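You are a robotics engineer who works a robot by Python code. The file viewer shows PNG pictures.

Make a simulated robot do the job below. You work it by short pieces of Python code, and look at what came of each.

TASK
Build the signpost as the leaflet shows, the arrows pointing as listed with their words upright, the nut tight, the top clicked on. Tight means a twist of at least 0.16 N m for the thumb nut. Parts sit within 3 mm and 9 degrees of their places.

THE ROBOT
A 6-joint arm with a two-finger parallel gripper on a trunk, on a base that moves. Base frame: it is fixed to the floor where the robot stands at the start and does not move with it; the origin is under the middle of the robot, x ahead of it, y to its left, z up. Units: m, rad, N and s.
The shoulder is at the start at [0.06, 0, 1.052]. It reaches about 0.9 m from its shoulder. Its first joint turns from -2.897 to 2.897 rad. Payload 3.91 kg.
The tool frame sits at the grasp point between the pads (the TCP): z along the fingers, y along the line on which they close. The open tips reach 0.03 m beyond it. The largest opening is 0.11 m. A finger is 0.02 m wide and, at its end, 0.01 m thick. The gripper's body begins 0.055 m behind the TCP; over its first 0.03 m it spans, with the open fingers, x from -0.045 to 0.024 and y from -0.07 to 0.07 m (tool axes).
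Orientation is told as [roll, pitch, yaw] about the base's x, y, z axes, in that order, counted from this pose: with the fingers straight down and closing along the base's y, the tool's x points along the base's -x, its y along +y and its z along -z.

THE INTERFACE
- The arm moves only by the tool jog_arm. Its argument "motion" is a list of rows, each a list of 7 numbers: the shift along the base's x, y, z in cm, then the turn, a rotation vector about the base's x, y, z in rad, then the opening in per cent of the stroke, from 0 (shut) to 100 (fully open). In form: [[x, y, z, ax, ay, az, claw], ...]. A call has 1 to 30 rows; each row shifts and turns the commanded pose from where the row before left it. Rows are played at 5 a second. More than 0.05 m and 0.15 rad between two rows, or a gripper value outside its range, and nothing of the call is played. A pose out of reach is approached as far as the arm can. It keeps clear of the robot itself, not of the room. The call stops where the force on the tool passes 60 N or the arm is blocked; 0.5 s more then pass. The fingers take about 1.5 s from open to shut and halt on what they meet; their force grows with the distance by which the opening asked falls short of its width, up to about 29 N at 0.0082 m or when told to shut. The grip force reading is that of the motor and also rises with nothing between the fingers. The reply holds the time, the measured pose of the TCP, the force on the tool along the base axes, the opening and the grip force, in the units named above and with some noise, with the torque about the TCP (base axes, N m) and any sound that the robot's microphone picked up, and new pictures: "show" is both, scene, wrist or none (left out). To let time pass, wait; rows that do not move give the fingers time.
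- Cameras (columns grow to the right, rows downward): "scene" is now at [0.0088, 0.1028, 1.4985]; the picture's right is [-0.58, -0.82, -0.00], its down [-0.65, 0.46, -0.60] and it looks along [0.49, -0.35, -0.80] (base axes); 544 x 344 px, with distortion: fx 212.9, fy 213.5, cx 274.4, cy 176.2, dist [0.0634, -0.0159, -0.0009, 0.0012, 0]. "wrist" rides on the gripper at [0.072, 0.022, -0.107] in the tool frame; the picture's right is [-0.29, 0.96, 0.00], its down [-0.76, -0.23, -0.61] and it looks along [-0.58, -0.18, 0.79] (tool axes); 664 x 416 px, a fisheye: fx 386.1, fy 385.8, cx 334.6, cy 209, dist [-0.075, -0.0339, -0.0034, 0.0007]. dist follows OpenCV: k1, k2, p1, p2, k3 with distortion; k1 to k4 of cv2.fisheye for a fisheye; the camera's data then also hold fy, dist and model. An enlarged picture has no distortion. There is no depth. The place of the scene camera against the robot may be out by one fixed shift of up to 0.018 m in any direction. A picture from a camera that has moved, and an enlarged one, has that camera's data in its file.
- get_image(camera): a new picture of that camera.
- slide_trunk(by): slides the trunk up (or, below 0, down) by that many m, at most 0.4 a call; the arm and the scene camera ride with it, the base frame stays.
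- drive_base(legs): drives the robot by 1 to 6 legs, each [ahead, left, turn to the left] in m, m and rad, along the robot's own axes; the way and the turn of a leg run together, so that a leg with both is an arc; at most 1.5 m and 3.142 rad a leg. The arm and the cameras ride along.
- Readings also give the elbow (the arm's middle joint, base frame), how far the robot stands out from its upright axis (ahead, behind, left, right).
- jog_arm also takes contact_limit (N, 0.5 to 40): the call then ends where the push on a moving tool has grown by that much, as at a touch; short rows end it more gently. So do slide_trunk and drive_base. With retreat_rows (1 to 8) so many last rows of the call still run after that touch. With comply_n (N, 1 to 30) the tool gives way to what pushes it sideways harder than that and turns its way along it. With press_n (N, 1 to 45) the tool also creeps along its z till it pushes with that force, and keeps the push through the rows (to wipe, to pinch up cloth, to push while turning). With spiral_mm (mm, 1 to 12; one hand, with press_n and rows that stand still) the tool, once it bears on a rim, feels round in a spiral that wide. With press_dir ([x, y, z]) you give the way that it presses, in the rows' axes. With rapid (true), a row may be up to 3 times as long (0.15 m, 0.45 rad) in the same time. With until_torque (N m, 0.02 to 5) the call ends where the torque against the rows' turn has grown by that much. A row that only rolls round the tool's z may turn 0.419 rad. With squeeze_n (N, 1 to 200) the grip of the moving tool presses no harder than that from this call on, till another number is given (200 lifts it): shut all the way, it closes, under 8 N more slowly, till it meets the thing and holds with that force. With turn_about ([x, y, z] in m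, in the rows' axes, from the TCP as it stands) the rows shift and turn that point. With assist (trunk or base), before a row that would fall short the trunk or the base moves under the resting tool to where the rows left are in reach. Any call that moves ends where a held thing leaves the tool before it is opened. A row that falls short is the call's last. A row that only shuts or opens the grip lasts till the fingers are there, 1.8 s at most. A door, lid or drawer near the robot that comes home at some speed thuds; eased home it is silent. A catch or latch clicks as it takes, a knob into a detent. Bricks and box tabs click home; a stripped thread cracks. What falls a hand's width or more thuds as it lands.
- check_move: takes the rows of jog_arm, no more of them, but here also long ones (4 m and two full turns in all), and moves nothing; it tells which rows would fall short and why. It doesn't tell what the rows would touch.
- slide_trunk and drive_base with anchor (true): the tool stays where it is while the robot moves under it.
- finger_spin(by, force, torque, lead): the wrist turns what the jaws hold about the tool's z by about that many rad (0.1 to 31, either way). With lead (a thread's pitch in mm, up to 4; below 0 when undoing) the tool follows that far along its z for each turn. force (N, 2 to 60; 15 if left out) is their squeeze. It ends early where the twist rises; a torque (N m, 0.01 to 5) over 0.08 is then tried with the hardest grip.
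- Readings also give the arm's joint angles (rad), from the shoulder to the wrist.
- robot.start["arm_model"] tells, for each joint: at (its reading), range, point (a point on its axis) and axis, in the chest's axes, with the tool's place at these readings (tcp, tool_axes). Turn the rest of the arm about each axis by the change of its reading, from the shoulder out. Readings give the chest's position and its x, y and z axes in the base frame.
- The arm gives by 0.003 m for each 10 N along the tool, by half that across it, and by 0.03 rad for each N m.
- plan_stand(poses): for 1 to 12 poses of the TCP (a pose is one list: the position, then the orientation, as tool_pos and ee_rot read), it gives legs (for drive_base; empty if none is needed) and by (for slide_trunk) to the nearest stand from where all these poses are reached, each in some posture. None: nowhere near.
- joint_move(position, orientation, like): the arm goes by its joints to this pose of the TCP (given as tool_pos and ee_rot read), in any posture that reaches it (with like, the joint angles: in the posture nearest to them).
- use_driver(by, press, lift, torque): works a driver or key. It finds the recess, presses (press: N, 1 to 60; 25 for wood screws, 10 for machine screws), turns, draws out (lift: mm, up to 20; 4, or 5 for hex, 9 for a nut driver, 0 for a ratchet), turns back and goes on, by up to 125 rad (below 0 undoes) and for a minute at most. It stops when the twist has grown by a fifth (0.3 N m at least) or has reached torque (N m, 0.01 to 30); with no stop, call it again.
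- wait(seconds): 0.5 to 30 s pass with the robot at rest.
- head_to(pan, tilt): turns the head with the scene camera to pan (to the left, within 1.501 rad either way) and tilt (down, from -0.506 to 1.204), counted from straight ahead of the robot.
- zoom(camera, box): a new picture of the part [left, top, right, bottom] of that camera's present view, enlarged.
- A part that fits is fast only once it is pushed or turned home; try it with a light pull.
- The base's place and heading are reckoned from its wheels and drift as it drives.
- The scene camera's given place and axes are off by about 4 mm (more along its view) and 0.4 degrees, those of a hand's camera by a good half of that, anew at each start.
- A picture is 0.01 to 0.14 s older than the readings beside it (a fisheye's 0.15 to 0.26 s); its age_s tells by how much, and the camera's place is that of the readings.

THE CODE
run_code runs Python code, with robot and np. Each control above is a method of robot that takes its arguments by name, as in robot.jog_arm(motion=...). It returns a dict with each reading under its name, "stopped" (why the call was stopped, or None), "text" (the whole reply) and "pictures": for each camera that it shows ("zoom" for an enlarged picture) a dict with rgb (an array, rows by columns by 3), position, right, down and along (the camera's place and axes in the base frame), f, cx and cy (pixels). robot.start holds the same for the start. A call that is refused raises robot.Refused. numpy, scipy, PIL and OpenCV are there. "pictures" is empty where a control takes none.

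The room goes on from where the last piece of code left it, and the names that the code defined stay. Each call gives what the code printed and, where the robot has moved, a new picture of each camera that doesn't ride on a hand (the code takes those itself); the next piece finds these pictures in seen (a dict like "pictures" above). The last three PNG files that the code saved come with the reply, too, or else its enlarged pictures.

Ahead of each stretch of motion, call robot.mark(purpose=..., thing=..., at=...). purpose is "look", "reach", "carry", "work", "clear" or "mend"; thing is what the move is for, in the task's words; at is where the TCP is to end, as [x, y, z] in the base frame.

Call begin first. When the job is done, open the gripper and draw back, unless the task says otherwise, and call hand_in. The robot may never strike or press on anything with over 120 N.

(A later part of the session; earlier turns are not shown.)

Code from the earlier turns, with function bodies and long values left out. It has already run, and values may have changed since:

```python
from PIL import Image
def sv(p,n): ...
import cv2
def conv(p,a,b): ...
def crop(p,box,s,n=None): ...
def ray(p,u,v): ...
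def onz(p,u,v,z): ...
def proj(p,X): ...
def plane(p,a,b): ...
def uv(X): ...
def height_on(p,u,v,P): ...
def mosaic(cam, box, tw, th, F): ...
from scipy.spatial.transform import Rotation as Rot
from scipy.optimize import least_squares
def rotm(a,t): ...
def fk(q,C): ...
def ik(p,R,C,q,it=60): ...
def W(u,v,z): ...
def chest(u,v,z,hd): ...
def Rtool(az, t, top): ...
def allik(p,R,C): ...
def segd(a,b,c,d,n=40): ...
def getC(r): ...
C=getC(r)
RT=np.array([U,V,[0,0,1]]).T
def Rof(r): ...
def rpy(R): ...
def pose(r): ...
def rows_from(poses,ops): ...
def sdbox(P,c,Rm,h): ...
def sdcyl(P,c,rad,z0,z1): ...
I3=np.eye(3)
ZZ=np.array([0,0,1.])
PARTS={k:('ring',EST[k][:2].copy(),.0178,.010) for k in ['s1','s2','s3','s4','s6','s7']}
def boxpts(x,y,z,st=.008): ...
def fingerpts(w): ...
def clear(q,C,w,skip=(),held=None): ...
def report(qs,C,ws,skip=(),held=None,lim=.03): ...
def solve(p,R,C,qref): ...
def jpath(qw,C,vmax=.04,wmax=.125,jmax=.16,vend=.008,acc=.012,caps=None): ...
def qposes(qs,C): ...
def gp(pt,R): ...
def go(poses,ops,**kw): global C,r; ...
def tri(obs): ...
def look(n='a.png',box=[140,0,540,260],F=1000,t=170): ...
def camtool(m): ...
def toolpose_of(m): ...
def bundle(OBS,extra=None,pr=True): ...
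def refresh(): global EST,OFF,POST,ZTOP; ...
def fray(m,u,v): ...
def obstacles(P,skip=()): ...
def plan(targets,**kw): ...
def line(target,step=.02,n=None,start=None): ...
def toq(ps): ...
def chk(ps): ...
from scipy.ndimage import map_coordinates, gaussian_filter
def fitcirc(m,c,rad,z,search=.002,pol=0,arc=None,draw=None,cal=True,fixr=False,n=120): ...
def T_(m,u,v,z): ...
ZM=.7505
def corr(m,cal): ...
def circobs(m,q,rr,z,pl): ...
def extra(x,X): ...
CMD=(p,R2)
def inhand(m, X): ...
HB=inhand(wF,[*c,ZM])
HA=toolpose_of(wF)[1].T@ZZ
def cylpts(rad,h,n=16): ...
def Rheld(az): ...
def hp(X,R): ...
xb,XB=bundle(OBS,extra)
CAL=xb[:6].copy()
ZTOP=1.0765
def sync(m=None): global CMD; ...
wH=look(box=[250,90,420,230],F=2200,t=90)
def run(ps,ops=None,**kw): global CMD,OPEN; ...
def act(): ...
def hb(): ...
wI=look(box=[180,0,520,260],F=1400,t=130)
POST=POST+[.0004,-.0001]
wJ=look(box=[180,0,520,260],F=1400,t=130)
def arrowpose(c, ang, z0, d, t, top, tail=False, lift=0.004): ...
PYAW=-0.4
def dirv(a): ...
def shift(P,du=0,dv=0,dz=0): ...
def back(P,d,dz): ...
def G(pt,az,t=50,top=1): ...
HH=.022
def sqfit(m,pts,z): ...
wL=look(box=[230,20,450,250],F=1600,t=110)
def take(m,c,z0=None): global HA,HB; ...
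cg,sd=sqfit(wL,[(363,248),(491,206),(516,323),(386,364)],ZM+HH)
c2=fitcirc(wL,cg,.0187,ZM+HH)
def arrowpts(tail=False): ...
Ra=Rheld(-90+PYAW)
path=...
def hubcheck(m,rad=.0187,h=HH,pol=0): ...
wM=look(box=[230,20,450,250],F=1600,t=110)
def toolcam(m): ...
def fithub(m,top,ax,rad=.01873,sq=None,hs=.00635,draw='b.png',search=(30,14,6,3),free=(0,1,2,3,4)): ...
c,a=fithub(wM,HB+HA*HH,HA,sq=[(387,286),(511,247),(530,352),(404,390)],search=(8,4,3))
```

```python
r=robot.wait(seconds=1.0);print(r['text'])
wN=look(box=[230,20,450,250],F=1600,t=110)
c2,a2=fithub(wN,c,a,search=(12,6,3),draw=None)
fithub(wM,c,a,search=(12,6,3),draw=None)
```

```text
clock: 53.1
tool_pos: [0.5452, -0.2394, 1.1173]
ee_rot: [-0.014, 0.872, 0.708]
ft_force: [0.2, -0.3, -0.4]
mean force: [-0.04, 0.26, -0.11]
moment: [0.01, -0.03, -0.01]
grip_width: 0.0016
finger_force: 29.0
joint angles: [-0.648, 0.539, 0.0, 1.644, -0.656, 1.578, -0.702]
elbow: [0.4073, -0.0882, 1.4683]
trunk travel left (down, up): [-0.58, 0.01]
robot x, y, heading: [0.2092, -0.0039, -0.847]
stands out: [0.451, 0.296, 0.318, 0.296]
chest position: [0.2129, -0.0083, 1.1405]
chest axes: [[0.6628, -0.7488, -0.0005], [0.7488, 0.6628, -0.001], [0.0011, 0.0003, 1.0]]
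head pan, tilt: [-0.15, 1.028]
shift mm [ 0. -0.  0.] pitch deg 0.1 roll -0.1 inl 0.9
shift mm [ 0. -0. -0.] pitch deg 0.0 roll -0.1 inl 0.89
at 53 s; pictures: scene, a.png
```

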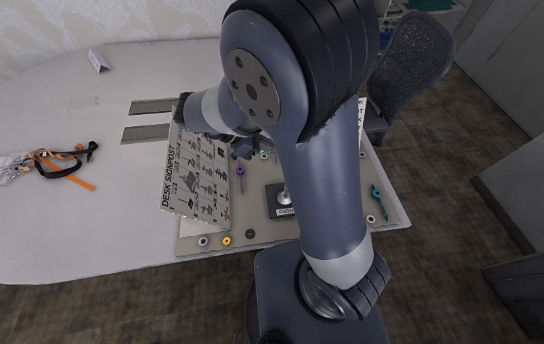

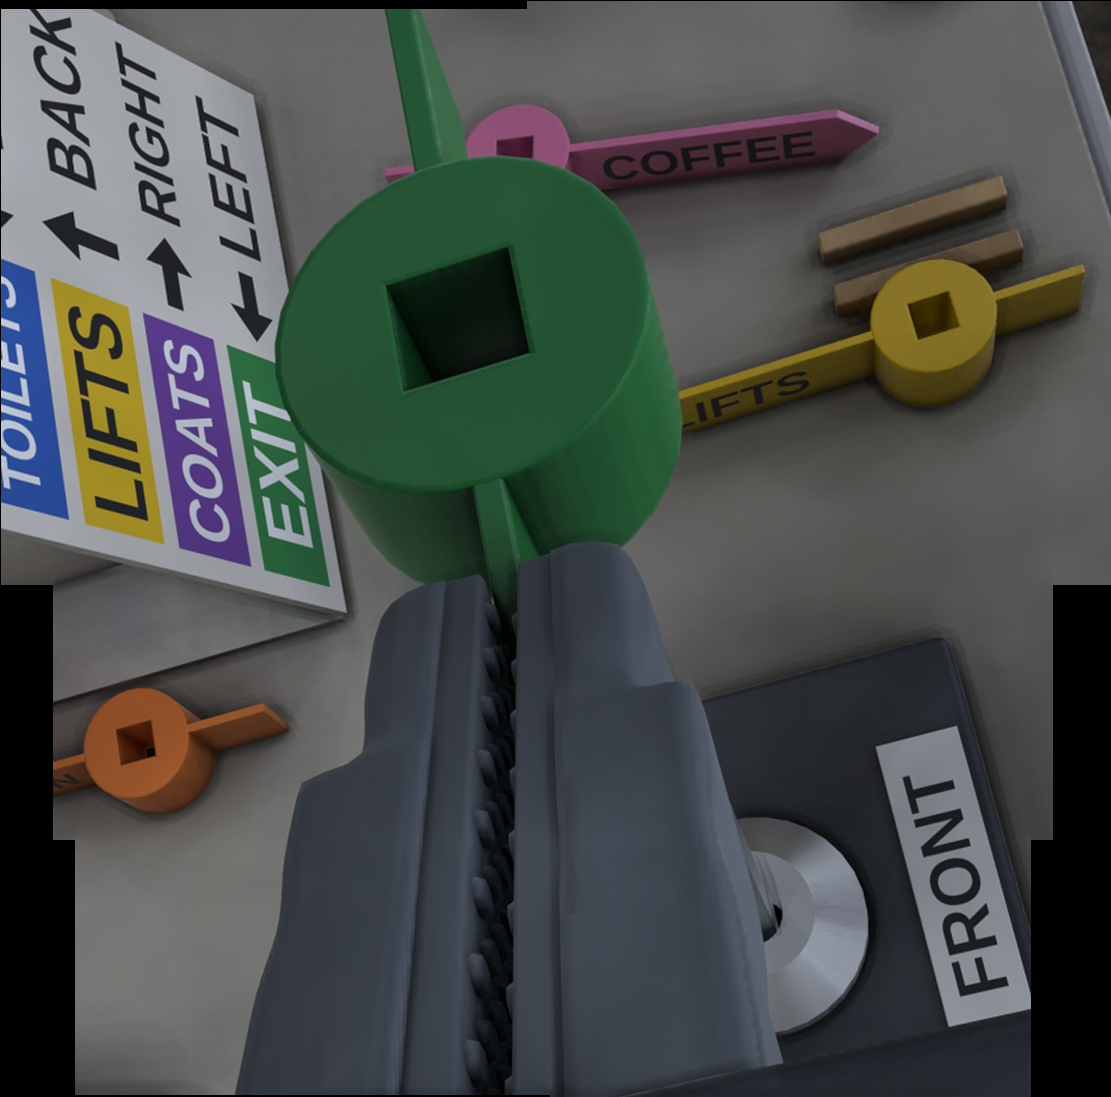

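```python
HA0,HB0=HA.copy(),HB.copy()
HA=Rot.from_rotvec([0,np.radians(-6.0),0]).as_matrix()@HA0;top=c+np.array([-.0002,-.0001,.0007]);HB=top-HA*HH;print(HB,HA)
Ra=Rheld(-90+PYAW)
def still(ps,n=2): return list(ps)+[ps[-1]]*n
a_=line(hp((*POST,ZTOP+.004),Ra),n=3);b_=line(hp((*POST,ZTOP-.024),Ra),.004,start=a_[-1])
run(still(a_+b_[1:]),0.0,contact_limit=3);hb()
wO=look(box=[230,20,450,250],F=1600,t=110)
c2,a2=fithub(wO,HB+HA*HH,HA,search=(12,6,3),draw=None)
```

```text
[0.00687786 0.00050653 0.06697101] [ 0.82777935 -0.00115145 -0.56103418]
t 55.9 stop None err mm [-0.7  0.9 -0.4] rot [-0.0009 -0.0067  0.0035] F [-1.1  0.  -0.7] w 0.0016 28.9 q [-0.672, 0.653, 0.0, 1.649, -0.705, 1.58, -0.611] chest z 1.1405 []
   >> ['mean force: [0.09, 0.04, -0.89]']
held bottom [0.5404 0.1922 1.0516] tilt [-0.006   0.0012] cmd [0.5396 0.192  1.0525]
shift mm [ 0.2  0.1 -0.6] pitch deg 0.1 roll -0.3 inl 0.92
at 56 s; pictures: scene, a.png
```

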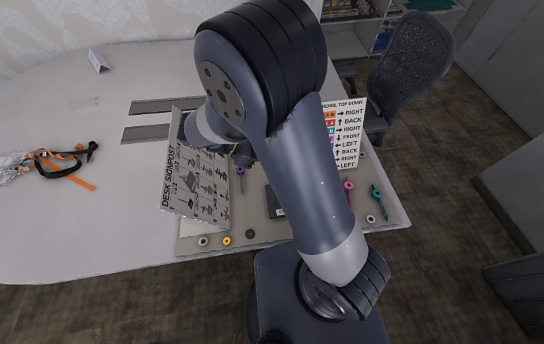

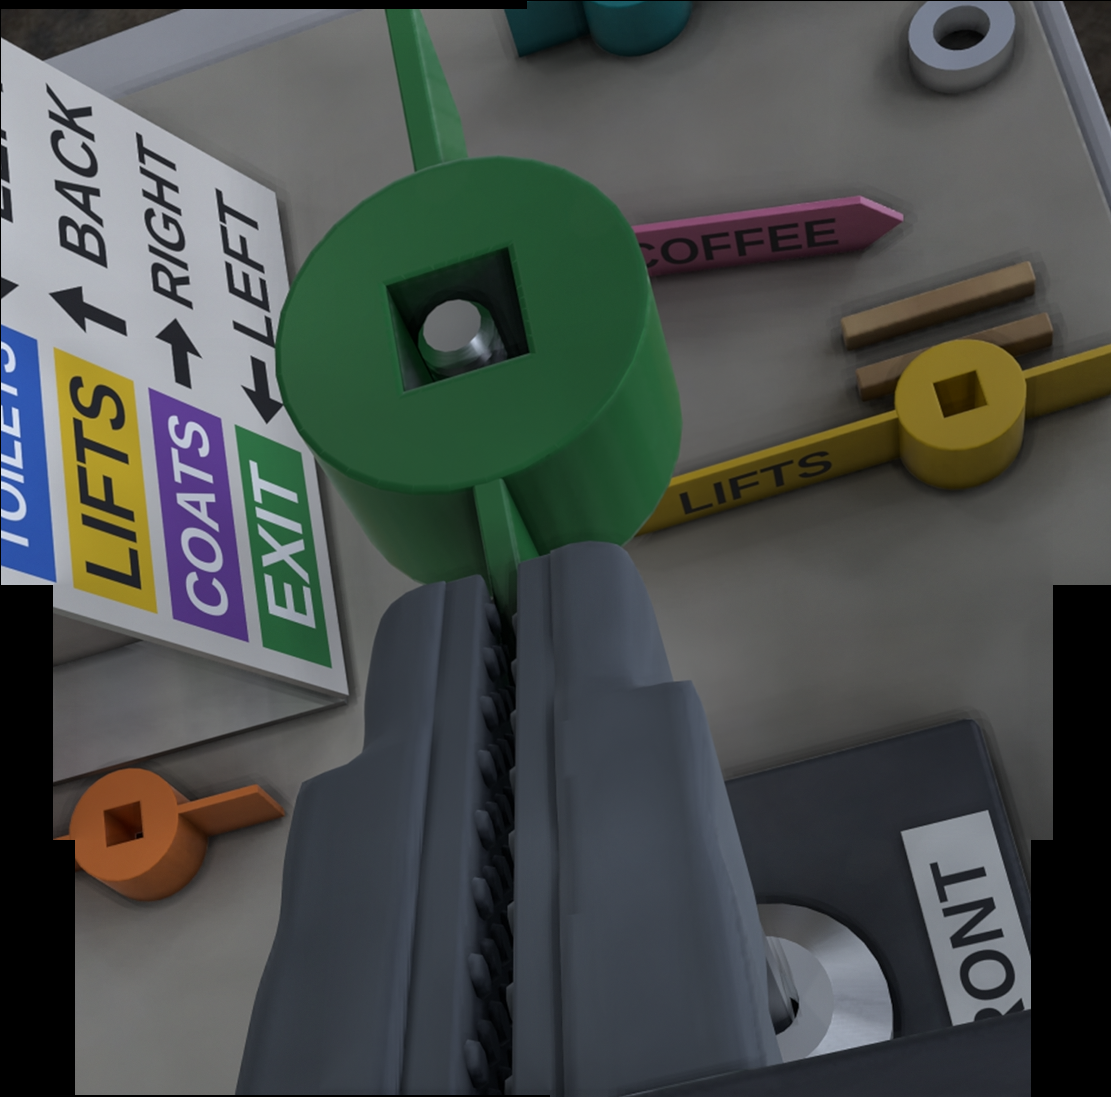

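```python
for z in (1.072,1.074,1.076,1.078):
    print(z,fitcirc(wO,T_(wO,452,325,z),.0029,z,search=.0008,pol=-1),fitcirc(wH,T_(wH,482,376,z),.0029,z,search=.0006,pol=0)[:2],fitcirc(wI,T_(wI,432,384,z),.0029,z,search=.0005,pol=0)[:2])
X,e=tri([(corr(wH,CAL),482,376),(corr(wI,CAL),432,384),(corr(wO,CAL),452,325)]);print(uv(X),e)
p,R=toolpose_of(wO);print('hub top',uv(p+R@c2))
print('plate corner',T_(wO,975,720,.7725),T_(wJ,1603,405,.7725),T_(wN,946,638,.7725))
print('label',T_(wO,901,830,.7725),T_(wJ,1285,586,.7725),T_(wN,876,745,.7725),tri([(corr(wO,CAL),901,830),(corr(wJ,CAL),1285,586)])[0]@RT)
```

```text
1.072 (array([0.54102117, 0.19142966]), np.float64(0.002952944843779688), np.float64(0.9)) (array([0.54072035, 0.19031674]), np.float64(0.002986923634840895)) (array([0.54151235, 0.189946  ]), np.float64(0.002980729195389221))
1.074 (array([0.54069647, 0.19310997]), np.float64(0.002906137775133963), np.float64(0.9)) (array([0.54000073, 0.19089163]), np.float64(0.0029459878685023223)) (array([0.54007854, 0.19109389]), np.float64(0.002886134709142615))
1.076 (array([0.54037142, 0.19478987]), np.float64(0.002860009901444805), np.float64(0.9)) (array([0.53928448, 0.19146041]), np.float64(0.0029096957992570762)) (array([0.53864341, 0.19224211]), np.float64(0.002791699705678252))
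1.078 (array([0.54004482, 0.19647031]), np.float64(0.0028139162493590396), np.float64(0.9)) (array([0.53855727, 0.19204233]), np.float64(0.002862521203761073)) (array([0.53721087, 0.1933868 ]), np.float64(0.0026996102026579914))
[0.5412 0.1902 1.0714] [np.float64(0.0003248981032145952), np.float64(0.0006495475847949235), np.float64(0.0005512144370106699)]
hub top [0.5402 0.1926 1.074 ]
plate corner [0.46690604 0.12286887 0.7725    ] [0.46910693 0.12056564 0.7725    ] [0.46597631 0.12180369 0.7725    ]
label [0.49413716 0.14887771 0.7725    ] [0.49486376 0.14699151 0.7725    ] [0.49347228 0.14815385 0.7725    ] [0.4949103  0.15260833 0.78304511]
at 56 s; pictures: none, as the robot has not moved
```

```python
ZTOP=1.073;POST=np.array([.5405,.1912])
PT=np.array([.5402,.1914])
a_=line(hp((*PT,1.044),Ra),.004);b_=line(hp((*PT,1.008),Ra),.003,start=a_[-1])
run(still(a_+b_[1:]),0.0,contact_limit=4);hb()
wP=look(box=[230,20,450,250],F=1600,t=110)
c2,a2=fithub(wP,HB+HA*HH,HA,search=(12,6,3),draw=None)
```

```text
t 59.7 stop None err mm [-0.9  0.7 -0.6] rot [-0.0029 -0.0072  0.0043] F [ 2.2 -0.6  0.1] w 0.0016 28.7 q [-0.672, 0.749, 0.0, 1.665, -0.709, 1.494, -0.539] chest z 1.1405 []
   >> ['mean force: [0.5, -1.5, 0.02]']
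held bottom [0.5414 0.1919 1.0085] tilt [-0.0063  0.0026] cmd [0.5402 0.1914 1.008 ]
shift mm [ 0.1 -0.  -0.4] pitch deg 0.3 roll -0.4 inl 0.9
at 60 s; pictures: scene, a.png
```

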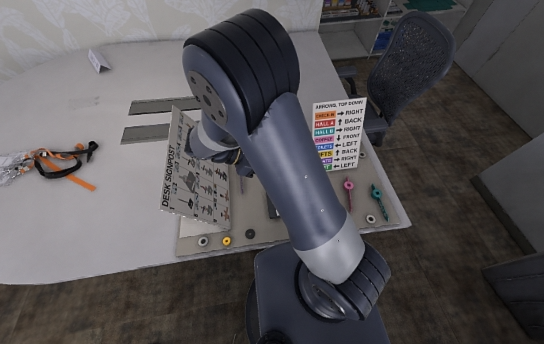

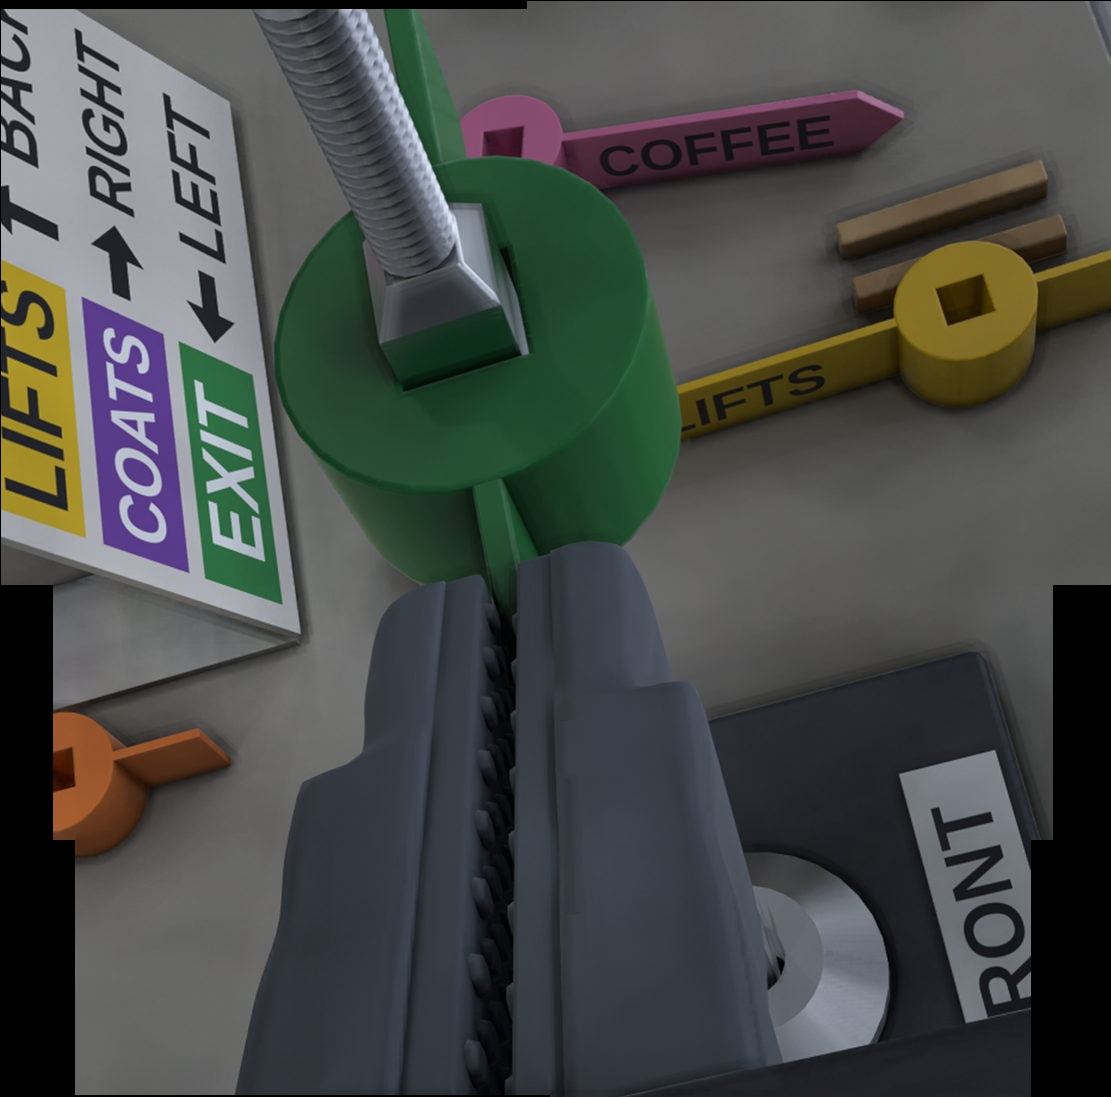

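```python
def ease(target,vmax=.014,v0=.005,v1=.003,acc=.004,start=None):
    p0,R0=start or CMD;p1,R1=target;L=np.linalg.norm(p1-p0);m=np.linspace(0,L,400)
    v=np.minimum(vmax,np.minimum(np.sqrt(v0**2+2*acc*m),np.sqrt(v1**2+2*acc*(L-m))));t=np.r_[0,np.cumsum(np.diff(m)/v[1:])];n=max(1,int(np.ceil(t[-1])))
    rv=Rot.from_matrix(R1@R0.T).as_rotvec()
    return [(p0+(p1-p0)*s,Rot.from_rotvec(rv*s).as_matrix()@R0) for s in np.interp(np.linspace(0,t[-1],n+1),t,m/L)]
ps=ease(hp((.541,.1912,.802),Ra));report(toq(ps),C,.002,lim=.05)
run(ps,0.0,comply_n=2.5);hb()
wQ=look(box=[180,0,520,260],F=1400,t=130)
c2,a2=fithub(wQ,HB+HA*HH,HA,search=(12,6,3),draw=None)
```

```text
rows 17 q6 min 1.22 q5 -0.76..-0.70 q7 -0.54..-0.29 | finger-stack 13@17, finger-post 20@17, wristj-leaflet 36@17, fore-leaflet 40@17, finger-plate 40@17, wrist-leaflet 46@17
t 63.6 stop None err mm [-3.2  1.3  1.4] rot [-0.0009 -0.0072  0.0043] F [ 0.  -0.4  0.4] w 0.0016 29.0 q [-0.672, 1.271, 0.0, 1.517, -0.764, 1.215, -0.283] chest z 1.1405 []
held bottom [0.5399 0.1913 0.8016] tilt [-0.0075 -0.0003] cmd [0.541  0.1912 0.802 ]
shift mm [-0.4  0.1  2. ] pitch deg 1.6 roll 1.6 inl 0.75
at 64 s; pictures: scene, a.png
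```

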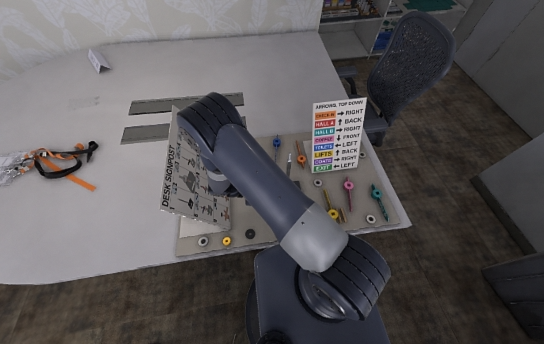

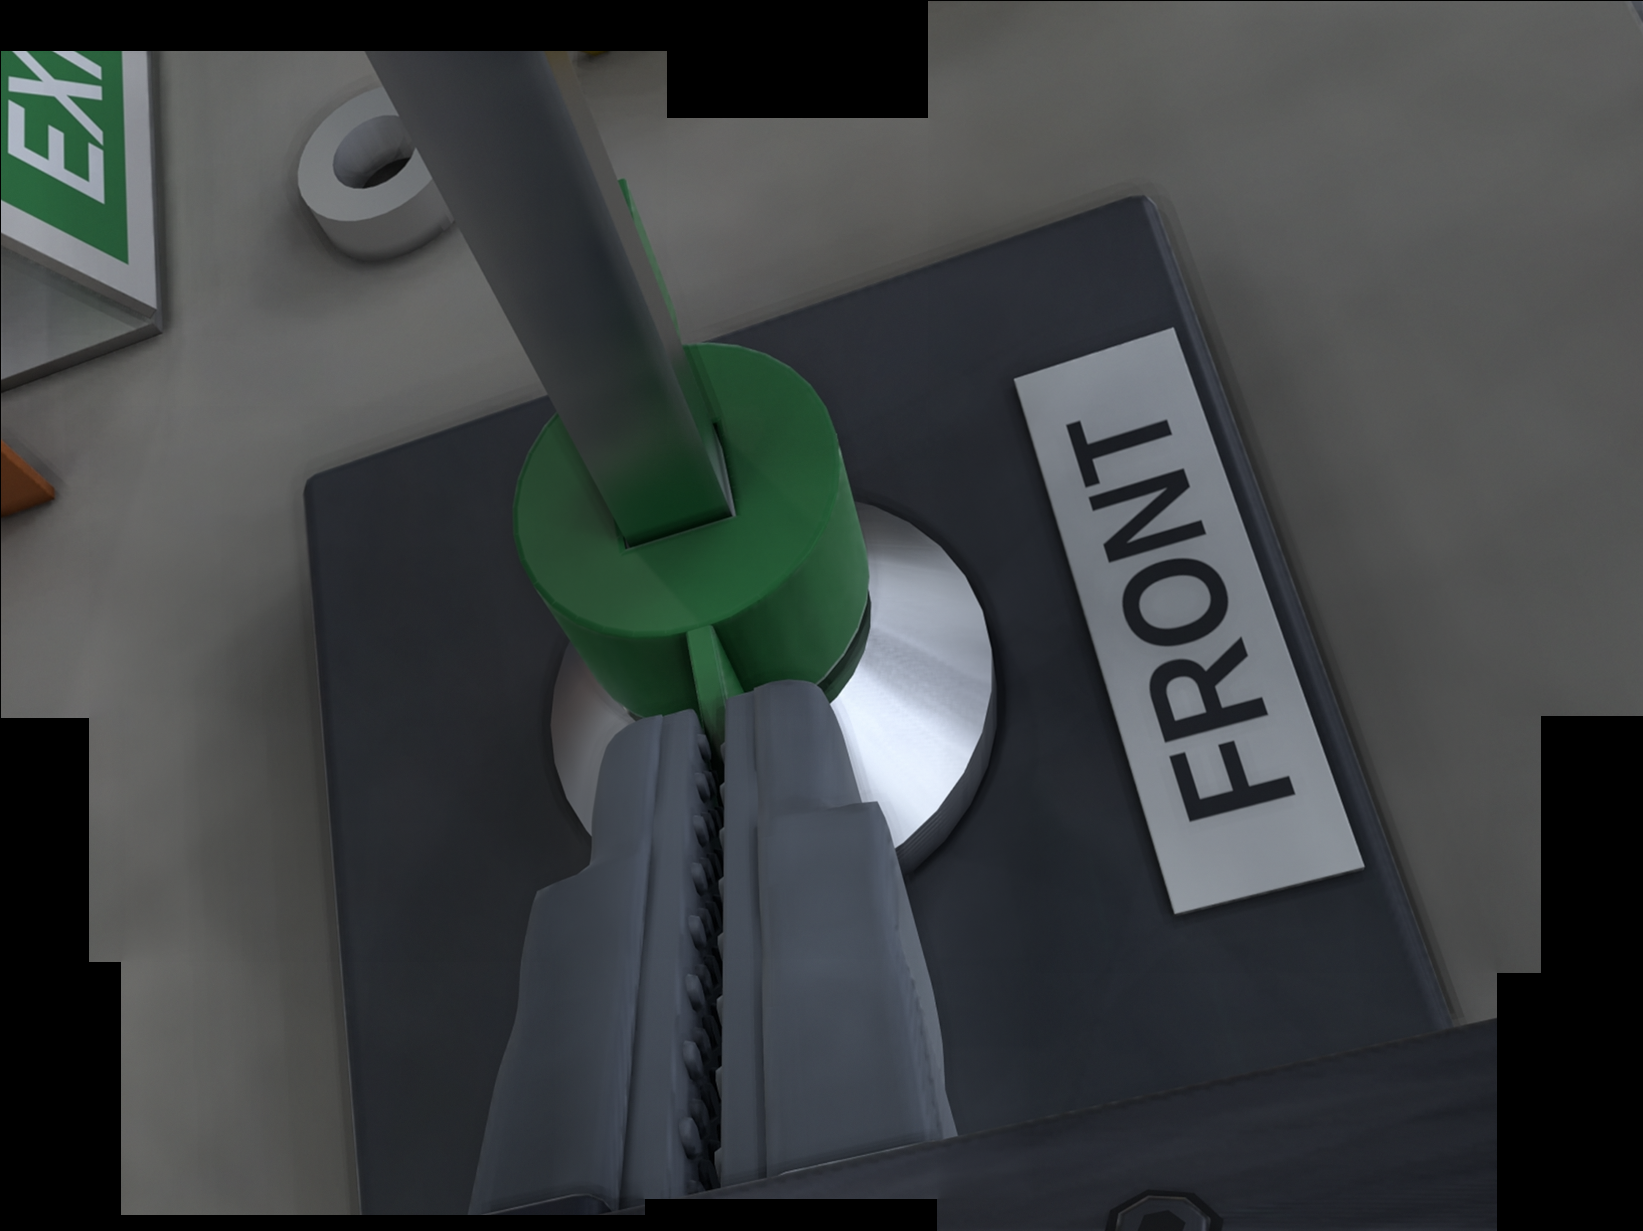

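```python
_ob=obstacles
def obstacles(P,skip=()):
    o=_ob(P,skip)
    if 'robot' not in skip:
        Q=(P@RT.T-C[:3,3])@C[:3,:3];o['robot']=sdbox(Q,np.array([0,.003,-.21]),I3,np.array([.125,.14,.002]))-.04
    return o
_cl=clear
def clear(q,C,w,skip=(),held=None): return {k:v for k,v in _cl(q,C,w,skip,held).items() if k!=('upper','robot')}
def resync(g=.6):
    global CMD
    p,R=act();CMD=(CMD[0]+g*(p-CMD[0]),Rot.from_rotvec(g*Rot.from_matrix(R@CMD[1].T).as_rotvec()).as_matrix()@CMD[1])
resync(.7)
t=shift(CMD,0,0,-.003)
run([CMD,t,t],[0,.022])
PARTS['green']=('arrow',POST.copy(),np.radians(90),.7985)
s3=PARTS['s3'][1];print(s3)
Ps=G((*s3,ZM+.001),-25)
path=plan([back(CMD,.01,.04),G((.485,.285,.915),-68),G((.405,.40,.93),-42),G((.40,.50,.87),-27),shift(Ps,-.003,0,.05)],vmax=.034,acc=.008,vend=.006)
ws=np.interp(np.linspace(0,1,len(path)),[0,.3,.6,1],[.022,.022,.046,.046])
report(path,C,ws);chk(path)
report(toq(line(Ps,.02,start=shift(Ps,0,0,.05))),C,.046,skip=('s3','mat'))
```

```text
t 64.3 stop None err mm [-2.5 -0.1  1. ] rot [-0.0011 -0.0015  0.0042] F [ 0.  -0.4 -0.3] w 0.0219 0.0 q [-0.672, 1.279, 0.0, 1.513, -0.764, 1.215, -0.281] chest z 1.1405 []
[0.41685567 0.52213086]
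rows 18 q6 min 1.06 q5 -0.99..-0.73 q7 -0.48..-0.28 | finger-green 8@1, body-green 12@0, finger-stack 12@0, finger-leaflet 21@14, finger-post 22@0
every row is in reach
rows 3 q6 min 1.03 q5 -1.02..-0.99 q7 -0.45..-0.40 |
at 64 s; pictures: scene
```

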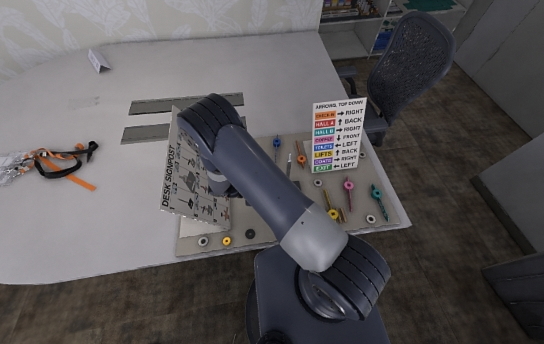

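```python
robot.mark(purpose='reach',thing='first spacer',at=Ps[0].tolist())
run(still(qposes(path,C)),np.r_[ws[1:],.046,.046])
wR=look(box=[200,60,480,260],F=1400,t=130)
HS=.011
def ringfit(m,c,z=None,search=.004):
    z=ZM+HS if z is None else z
    c1,r1,i1=fitcirc(m,c,.009,z,search=search,pol=1);c2,r2,i2=fitcirc(m,c1,.0167,z,search=.0015,pol=-1)
    print('ring',c1.round(4),round(r1,5),round(i1,2),'|',c2.round(4),round(r2,5),round(i2,2));return c1
c=ringfit(wR,s3,search=.006)
```

```text
t 68.4 stop None err mm [-1.3 -0.5  0.8] rot [-0.0038  0.0025  0.0021] F [-0.4  0.  -0.4] w 0.0463 0.1 q [-1.456, 1.255, 0.0, 1.477, -0.988, 1.054, -0.456] chest z 1.1397 []
   >> ['mean force: [0.36, 0.15, 0.01]']
ring [0.4171 0.5226] 0.00893 1.0 | [0.4171 0.5226] 0.0166 0.97
at 68 s; pictures: scene, a.png
```

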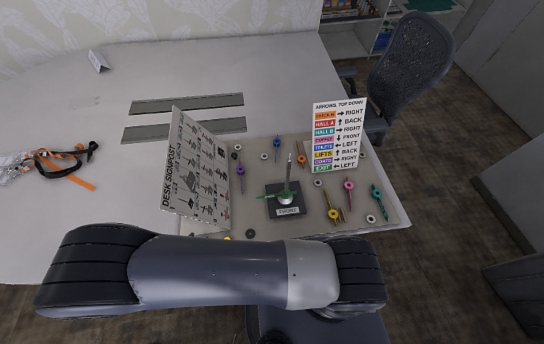

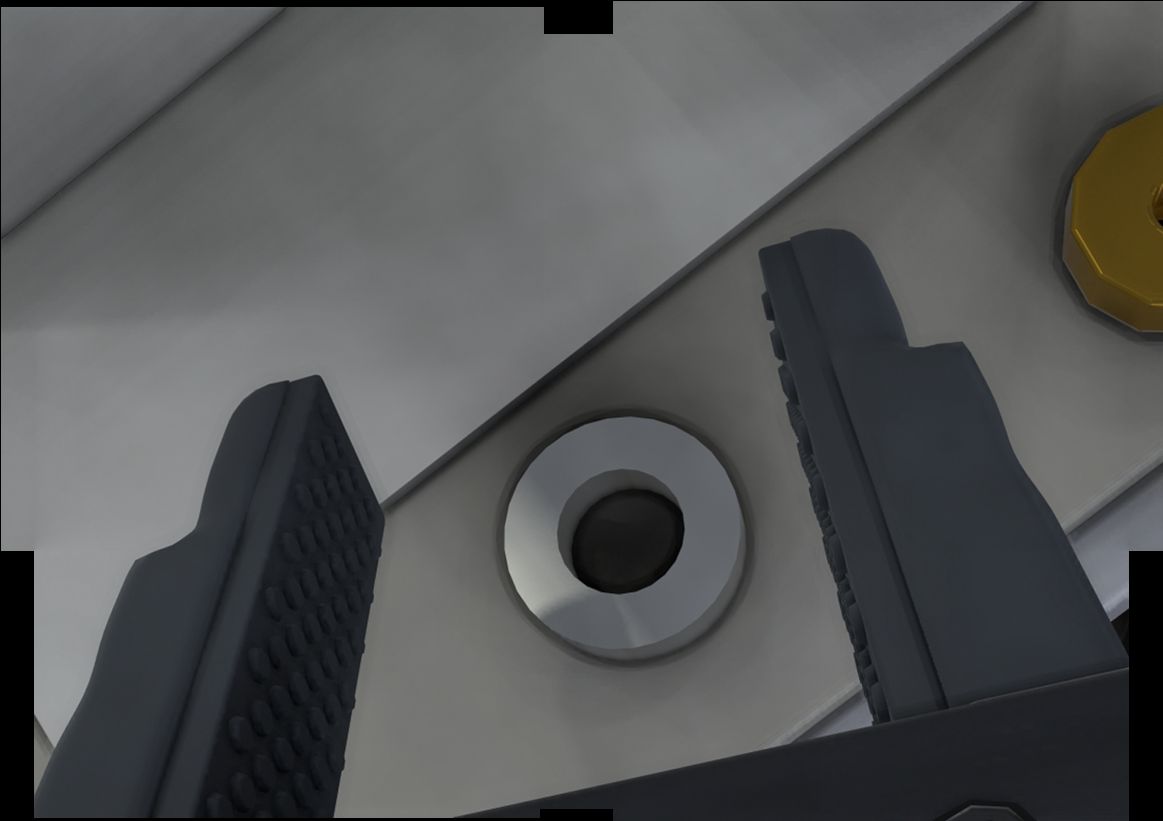

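```python
HS=.010
def pickring(name,c,az,w=.044,zc=.0014,sq=20,t=50):
    P=G((*(np.array(c)+dirv(az)*.0005),ZM+zc),az,t)
    resync(.5)
    ps=ease(shift(P,0,0,.012),vmax=.014,v0=.008,v1=.005);ps+=line(P,.003,start=ps[-1])[1:]
    report(toq(ps),C,w,skip=(name,'mat'),lim=.02)
    run(ps,w,contact_limit=3)
    if r['stopped']: return None
    run([CMD,CMD,CMD],0.0,squeeze_n=sq)
    m=look(box=[230,90,450,250],F=1600,t=110);cc=ringfit(m,c,search=.003);take(m,cc);del PARTS[name];return m
wS=pickring('s3',c,-25)
```

```text
rows 9 q6 min 1.03 q5 -1.02..-0.99 q7 -0.45..-0.40 | 
t 71.2 stop None err mm [-0.8  0.1  2.4] rot [0.0043 0.0031 0.0025] F [-0.5  0.5  1.1] w 0.044 0.0 q [-1.447, 1.379, 0.0, 1.4, -1.021, 1.023, -0.405] chest z 1.1397 []
t 72.5 stop None err mm [-0.7  0.2  2.3] rot [-0.0007 -0.      0.0027] F [1.3 0.6 2.7] w 0.0325 17.4 q [-1.447, 1.381, 0.0, 1.395, -1.019, 1.028, -0.407] chest z 1.1397 []
   >> ['mean force: [-0.06, -0.18, 0.79]']
ring [0.4177 0.5239] 0.00899 1.0 | [0.4177 0.5239] 0.01668 0.79
in hand [-0.0115  0.0004  0.0317] [ 7.669e-01  4.000e-04 -6.417e-01]
at 73 s; pictures: scene, a.png
```

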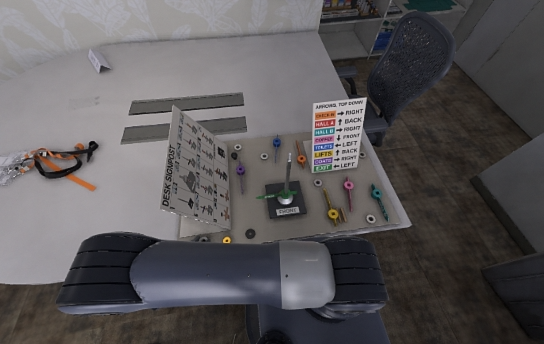

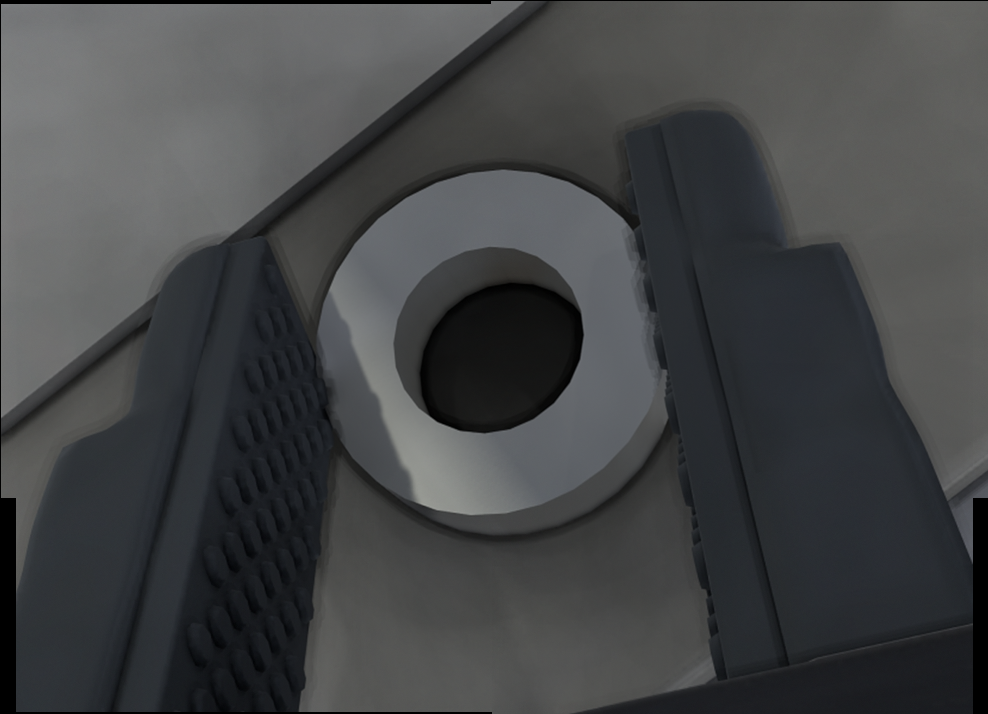

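```python
STK=.7985+HH
Ra=Rheld(-60);c=uv(CMD[0]+CMD[1]@HB)[:2]
PT=np.array([.5405,.1914])
path=plan([shift(CMD,-.003,0,.05),hp((.405,.49,.90),Rheld(-30)),hp((.43,.34,1.04),Rheld(-46)),hp((*(PT+[-.014,.016]),ZTOP+.02),Rheld(-59)),hp((*PT,ZTOP+.008),Ra)],vmax=.036,acc=.008,vend=.005)
report(path,C,.033,held=cylpts(.0167,.01));chk(path)
robot.mark(purpose='carry',thing='first spacer onto the post',at=hp((*PT,STK),Ra)[0].tolist())
run(still(qposes(path,C)),0.0);hb()
wT=look(box=[230,90,450,250],F=1600,t=110)
def ringpose(m,draw=None):
    global HB,HA
    c,a=fithub(m,HB+HA*HS,HA,rad=.009,search=(16,8,4),draw=draw);return c,a
c,a=ringpose(wT)
```

```text
rows 19 q6 min 1.03 q5 -1.02..-0.79 q7 -0.90..-0.40 | held-mat -1@0, finger-mat 1@0, held-post 11@19, finger-post 13@19, finger-leaflet 16@6, held-leaflet 19@5, body-mat 30@0
every row is in reach
t 76.8 stop None err mm [-2.3 -0.7  1.6] rot [-0.0011 -0.004   0.0004] F [ 0.5  0.5 -0.8] w 0.0325 18.0 q [-0.651, 0.319, 0.0, 2.004, -0.96, 1.194, -0.888] chest z 1.1393 []
   >> ['mean force: [-0.23, 0.03, 0.15]']
held bottom [0.541  0.1913 1.0817] tilt [-0.0056  0.0012] cmd [0.5405 0.1914 1.081 ]
shift mm [ 0.1  0.1 -0.2] pitch deg -0.4 roll -0.1 inl 0.98
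at 77 s; pictures: scene, a.png
```

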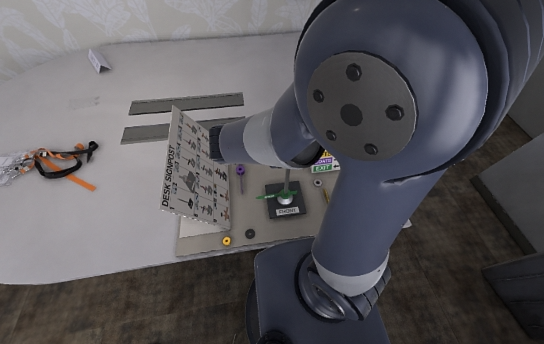

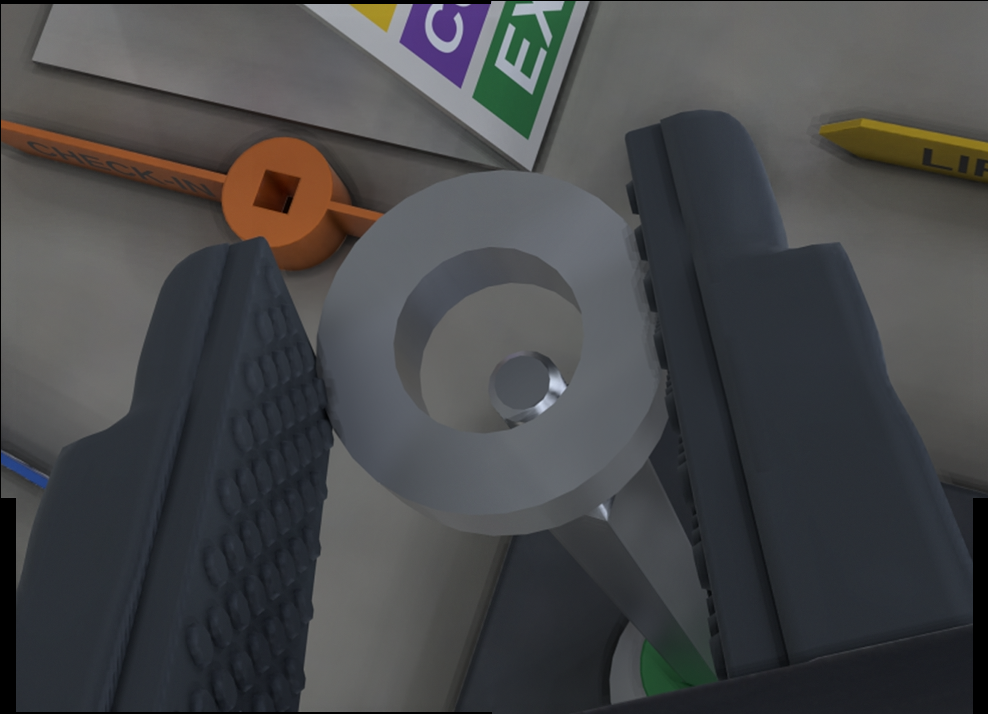

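```python
def posttop(m):
    c,rr,inl=fitcirc(m,POST,.003,ZTOP,search=.0016,pol=0);print('post top',c.round(4),round(rr,4),round(inl,2));return c
print(T_(wT,522,380,ZTOP));pt=posttop(wT)
def thread(xy,zend,R,zsq=1.018):
    a_=ease(hp((*xy,1.042),R),vmax=.005,v0=.005,v1=.004);b_=line(hp((*xy,max(zsq,zend)),R),.004,start=a_[-1])
    run(a_+b_[1:],0.0,contact_limit=5)
    if r['stopped']: hb();return False
    if zend<zsq: run(ease(hp((*xy,zend),R)),0.0,comply_n=2.5)
    hb();return not r['stopped']
ok=thread(PT,STK+.002,Ra)
wU=look(box=[230,90,450,250],F=1600,t=110)
```

```text
[0.5417032  0.18997608 1.073     ]
post top [0.5418 0.1908] 0.0034 0.7
t 80.2 stop None err mm [ 0.7 -0.2  1.5] rot [-0.001  -0.0062  0.0007] F [ 1.1 -2.5  0.1] w 0.0325 17.4 q [-0.649, 0.492, 0.0, 2.051, -1.049, 1.077, -0.682] chest z 1.1393 []
t 83.8 stop None err mm [-0.4  0.3  0.6] rot [-0.0008 -0.0046 -0.0008] F [ 0.1 -0.5  0.4] w 0.0326 17.1 q [-0.651, 1.131, 0.0, 1.941, -1.389, 0.888, -0.086] chest z 1.1405 []
held bottom [0.5399 0.1912 0.8238] tilt [-0.0053  0.0028] cmd [0.5405 0.1914 0.8225]
at 84 s; pictures: scene, a.png
```

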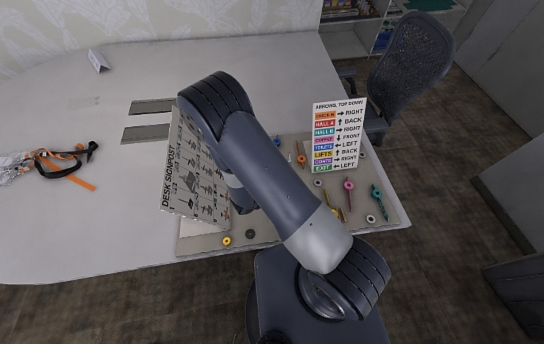

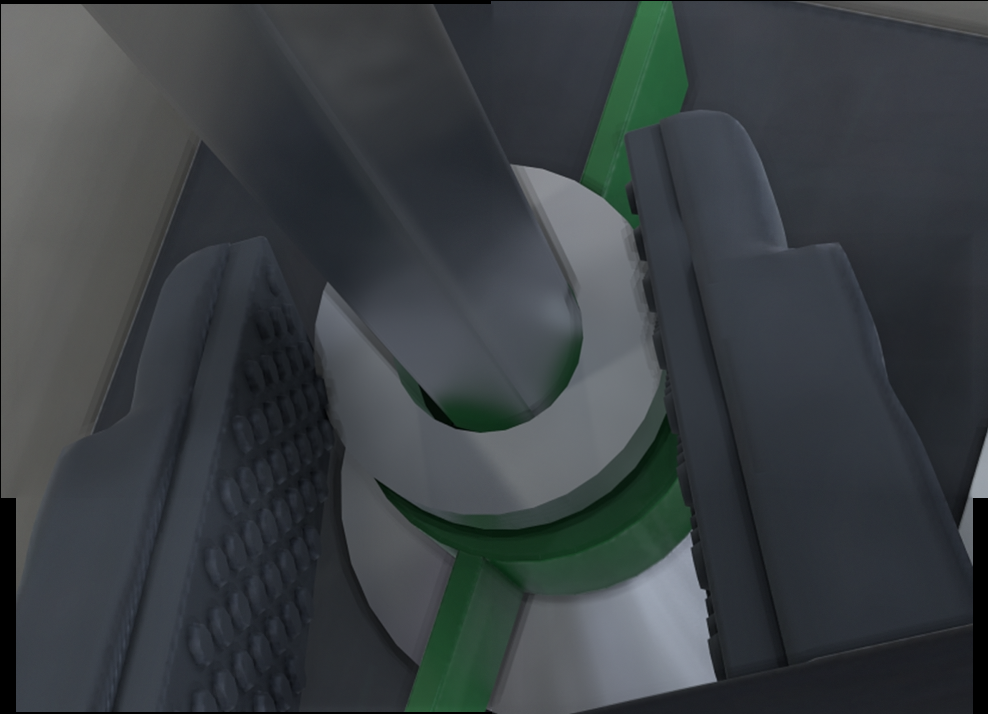

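```python
resync(.6);t=shift(CMD,0,0,-.002)
run([CMD,t,t],[0,.046])
STK=.7985+HH+HS;PARTS['stack']=('stack',POST,.02,STK)
pa=np.degrees(np.arctan2(*(XB['purple tip']-XB['purple'])[[1,0]]));PARTS['purple'][1][:]=[.708,.364];print(pa)
for t,d in [(12,.058),(20,.05),(6,.066)]:
    P=arrowpose(PARTS['purple'][1],pa,ZM,d,t,0,lift=.002);q=solve(*P,C,[-.5,1.2,0,1.5,-.5,.3,1]);print(t,q.round(2));report([q],C,.02,skip=('purple','mat'),lim=.04)
    for z in (STK,.92,1.09):
        P=arrowpose(POST,-90,z,d,t,0,lift=.002);q=solve(*P,C,[0,1,0,1.5,.5,.5,-2]);print('   ',q.round(2));report([q],C,.02,skip=('purple',),lim=.04)
```

```text
t 84.5 stop None err mm [0.6 1.1 0.9] rot [ 0.0006 -0.0009 -0.    ] F [0.2 0.4 0.7] w 0.0464 0.0 q [-0.651, 1.134, 0.0, 1.936, -1.386, 0.888, -0.087] chest z 1.1405 []
-179.8882623035627
12 [-0.48  1.21  0.    1.47 -0.33  0.3   0.78]
rows 0 q6 min 0.30 q5 -0.33..-0.33 q7 0.78..0.78 | finger-leaflet 35@0, body-leaflet 37@0
    [ 0.18  0.89  0.    1.94  0.55  0.41 -2.27]
rows 0 q6 min 0.41 q5 0.55..0.55 q7 -2.27..-2.27 | body-post 13@0, wristj-post 16@0, finger-green 17@0, finger-stack 21@0, wrist-post 25@0, fore-post 31@0, finger-post 31@0
    [ 0.18  0.62  0.    1.97  0.36  0.63 -2.05]
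rows 0 q6 min 0.63 q5 0.36..0.36 q7 -2.05..-2.05 | body-post 13@0, wrist-post 30@0, finger-post 31@0
    [ 0.18  0.22  0.    1.81  0.23  1.15 -1.85]
rows 0 q6 min 1.15 q5 0.23..0.23 q7 -1.85..-1.85 | finger-post 39@0
20 [-0.5   1.21  0.    1.53 -1.07  0.19  1.53]
rows 0 q6 min 0.19 q5 -1.07..-1.07 q7 1.53..1.53 | body-leaflet 34@0, finger-leaflet 35@0
    [ 0.25  0.92  0.    1.92  0.74  0.52 -2.51]
rows 0 q6 min 0.52 q5 0.74..0.74 q7 -2.51..-2.51 | finger-green 15@0, finger-stack 16@0, body-post 19@0, finger-post 24@0
    [ 0.25  0.65  0.    1.95  0.54  0.71 -2.26]
rows 0 q6 min 0.71 q5 0.54..0.54 q7 -2.26..-2.26 | body-post 19@0, finger-post 24@0
    [ 0.25  0.25  0.    1.81  0.37  1.2  -1.98]
rows 0 q6 min 1.20 q5 0.37..0.37 q7 -1.98..-1.98 | finger-post 35@0
6 [-0.46  1.21  0.    1.42 -0.11  0.42  0.56]
rows 0 q6 min 0.42 q5 -0.11..-0.11 q7 0.56..0.56 | finger-leaflet 35@0, body-leaflet 38@0
    [ 0.14  0.88  0.    1.95  0.32  0.34 -2.01]
rows 0 q6 min 0.34 q5 0.32..0.32 q7 -2.01..-2.01 | wristj-post -4@0, body-post 12@0, fore-post 14@0, wrist-post 14@0, finger-green 16@0, finger-stack 27@0, finger-post 38@0
    [ 0.14  0.6   0.    1.97  0.19  0.58 -1.87]
rows 0 q6 min 0.58 q5 0.19..0.19 q7 -1.87..-1.87 | body-post 12@0, wrist-post 20@0, finger-post 38@0
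    [ 0.14  0.21  0.    1.82  0.12  1.13 -1.76]
rows 0 q6 min 1.13 q5 0.12..0.12 q7 -1.76..-1.76 |
at 85 s; pictures: scene
```

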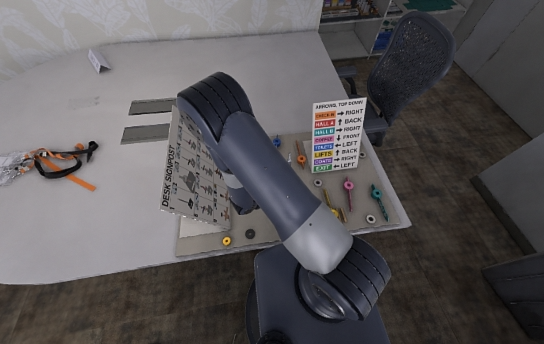

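```python
Pp=arrowpose(PARTS['purple'][1],pa,ZM,.056,14,0,lift=.002)
q0_=ik(*CMD,C,r['joint angles'])[0];qb=solve(*back(CMD,.045,.03),C,q0_);qe=solve(*shift(Pp,0,0,.055),C,[-.5,1.2,0,1.5,-.5,.3,1])
qm=(qb+qe)/2;Tm=fk(qm,C)[0];print(uv(Tm[:3,3]));qm=solve(Tm[:3,3]+W(0,.01,.02),Tm[:3,:3],C,qm)
path=plan([qb,qm,qe],vmax=.034,acc=.008,vend=.006)
ws=np.interp(np.linspace(0,1,len(path)),[0,.4,.8,1],[.046,.046,.04,.04])
report(path,C,ws);chk(path);print([uv(p).round(3).tolist() for p,_ in qposes(path,C)][::2])
```

```text
[0.5451 0.3011 0.8334]
rows 23 q6 min 0.33 q5 -1.40..-0.35 q7 -0.17..0.80 | finger-stack 3@0, finger-green 4@0, finger-post 12@2, cam-post 30@0
every row is in reach
[[0.532, 0.206, 0.85], [0.524, 0.227, 0.867], [0.504, 0.246, 0.88], [0.504, 0.257, 0.873], [0.513, 0.273, 0.865], [0.526, 0.291, 0.859], [0.543, 0.309, 0.854], [0.56, 0.325, 0.85], [0.581, 0.34, 0.846], [0.605, 0.352, 0.844], [0.631, 0.36, 0.841], [0.65, 0.364, 0.839]]
at 85 s; pictures: scene
```

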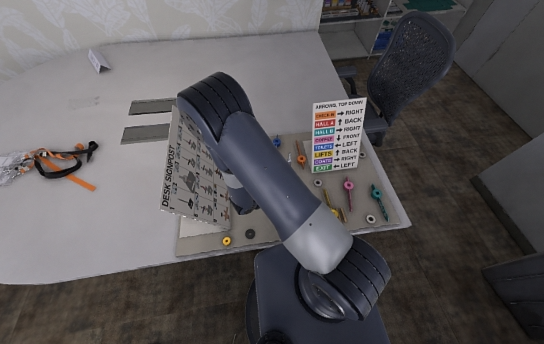

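```python
qm=solve(Tm[:3,3]+W(0,.012,.048),Tm[:3,:3],C,qm)
path=plan([qb,qm,qe],vmax=.034,acc=.008,vend=.006)
ws=np.interp(np.linspace(0,1,len(path)),[0,.4,.8,1],[.046,.046,.04,.04])
report(path[3:],C,ws[3:])
robot.mark(purpose='reach',thing='purple COATS arrow',at=Pp[0].tolist())
run(still(qposes(path,C)),np.r_[ws[1:],.04,.04])
wV=look(box=[180,0,520,260],F=1400,t=130)
```

```text
rows 20 q6 min 0.33 q5 -1.22..-0.35 q7 -0.17..0.80 | finger-green 25@9, finger-post 29@0
t 89.6 stop None err mm [0.5 1.7 0.6] rot [ 0.001  -0.0017 -0.003 ] F [ 0.   0.  -0.4] w 0.0397 0.1 q [-0.483, 1.063, 0.0, 1.538, -0.342, 0.339, 0.799] chest z 1.1405 []
   >> ['mean force: [0.27, -0.03, -0.17]']
at 90 s; pictures: scene, a.png
```

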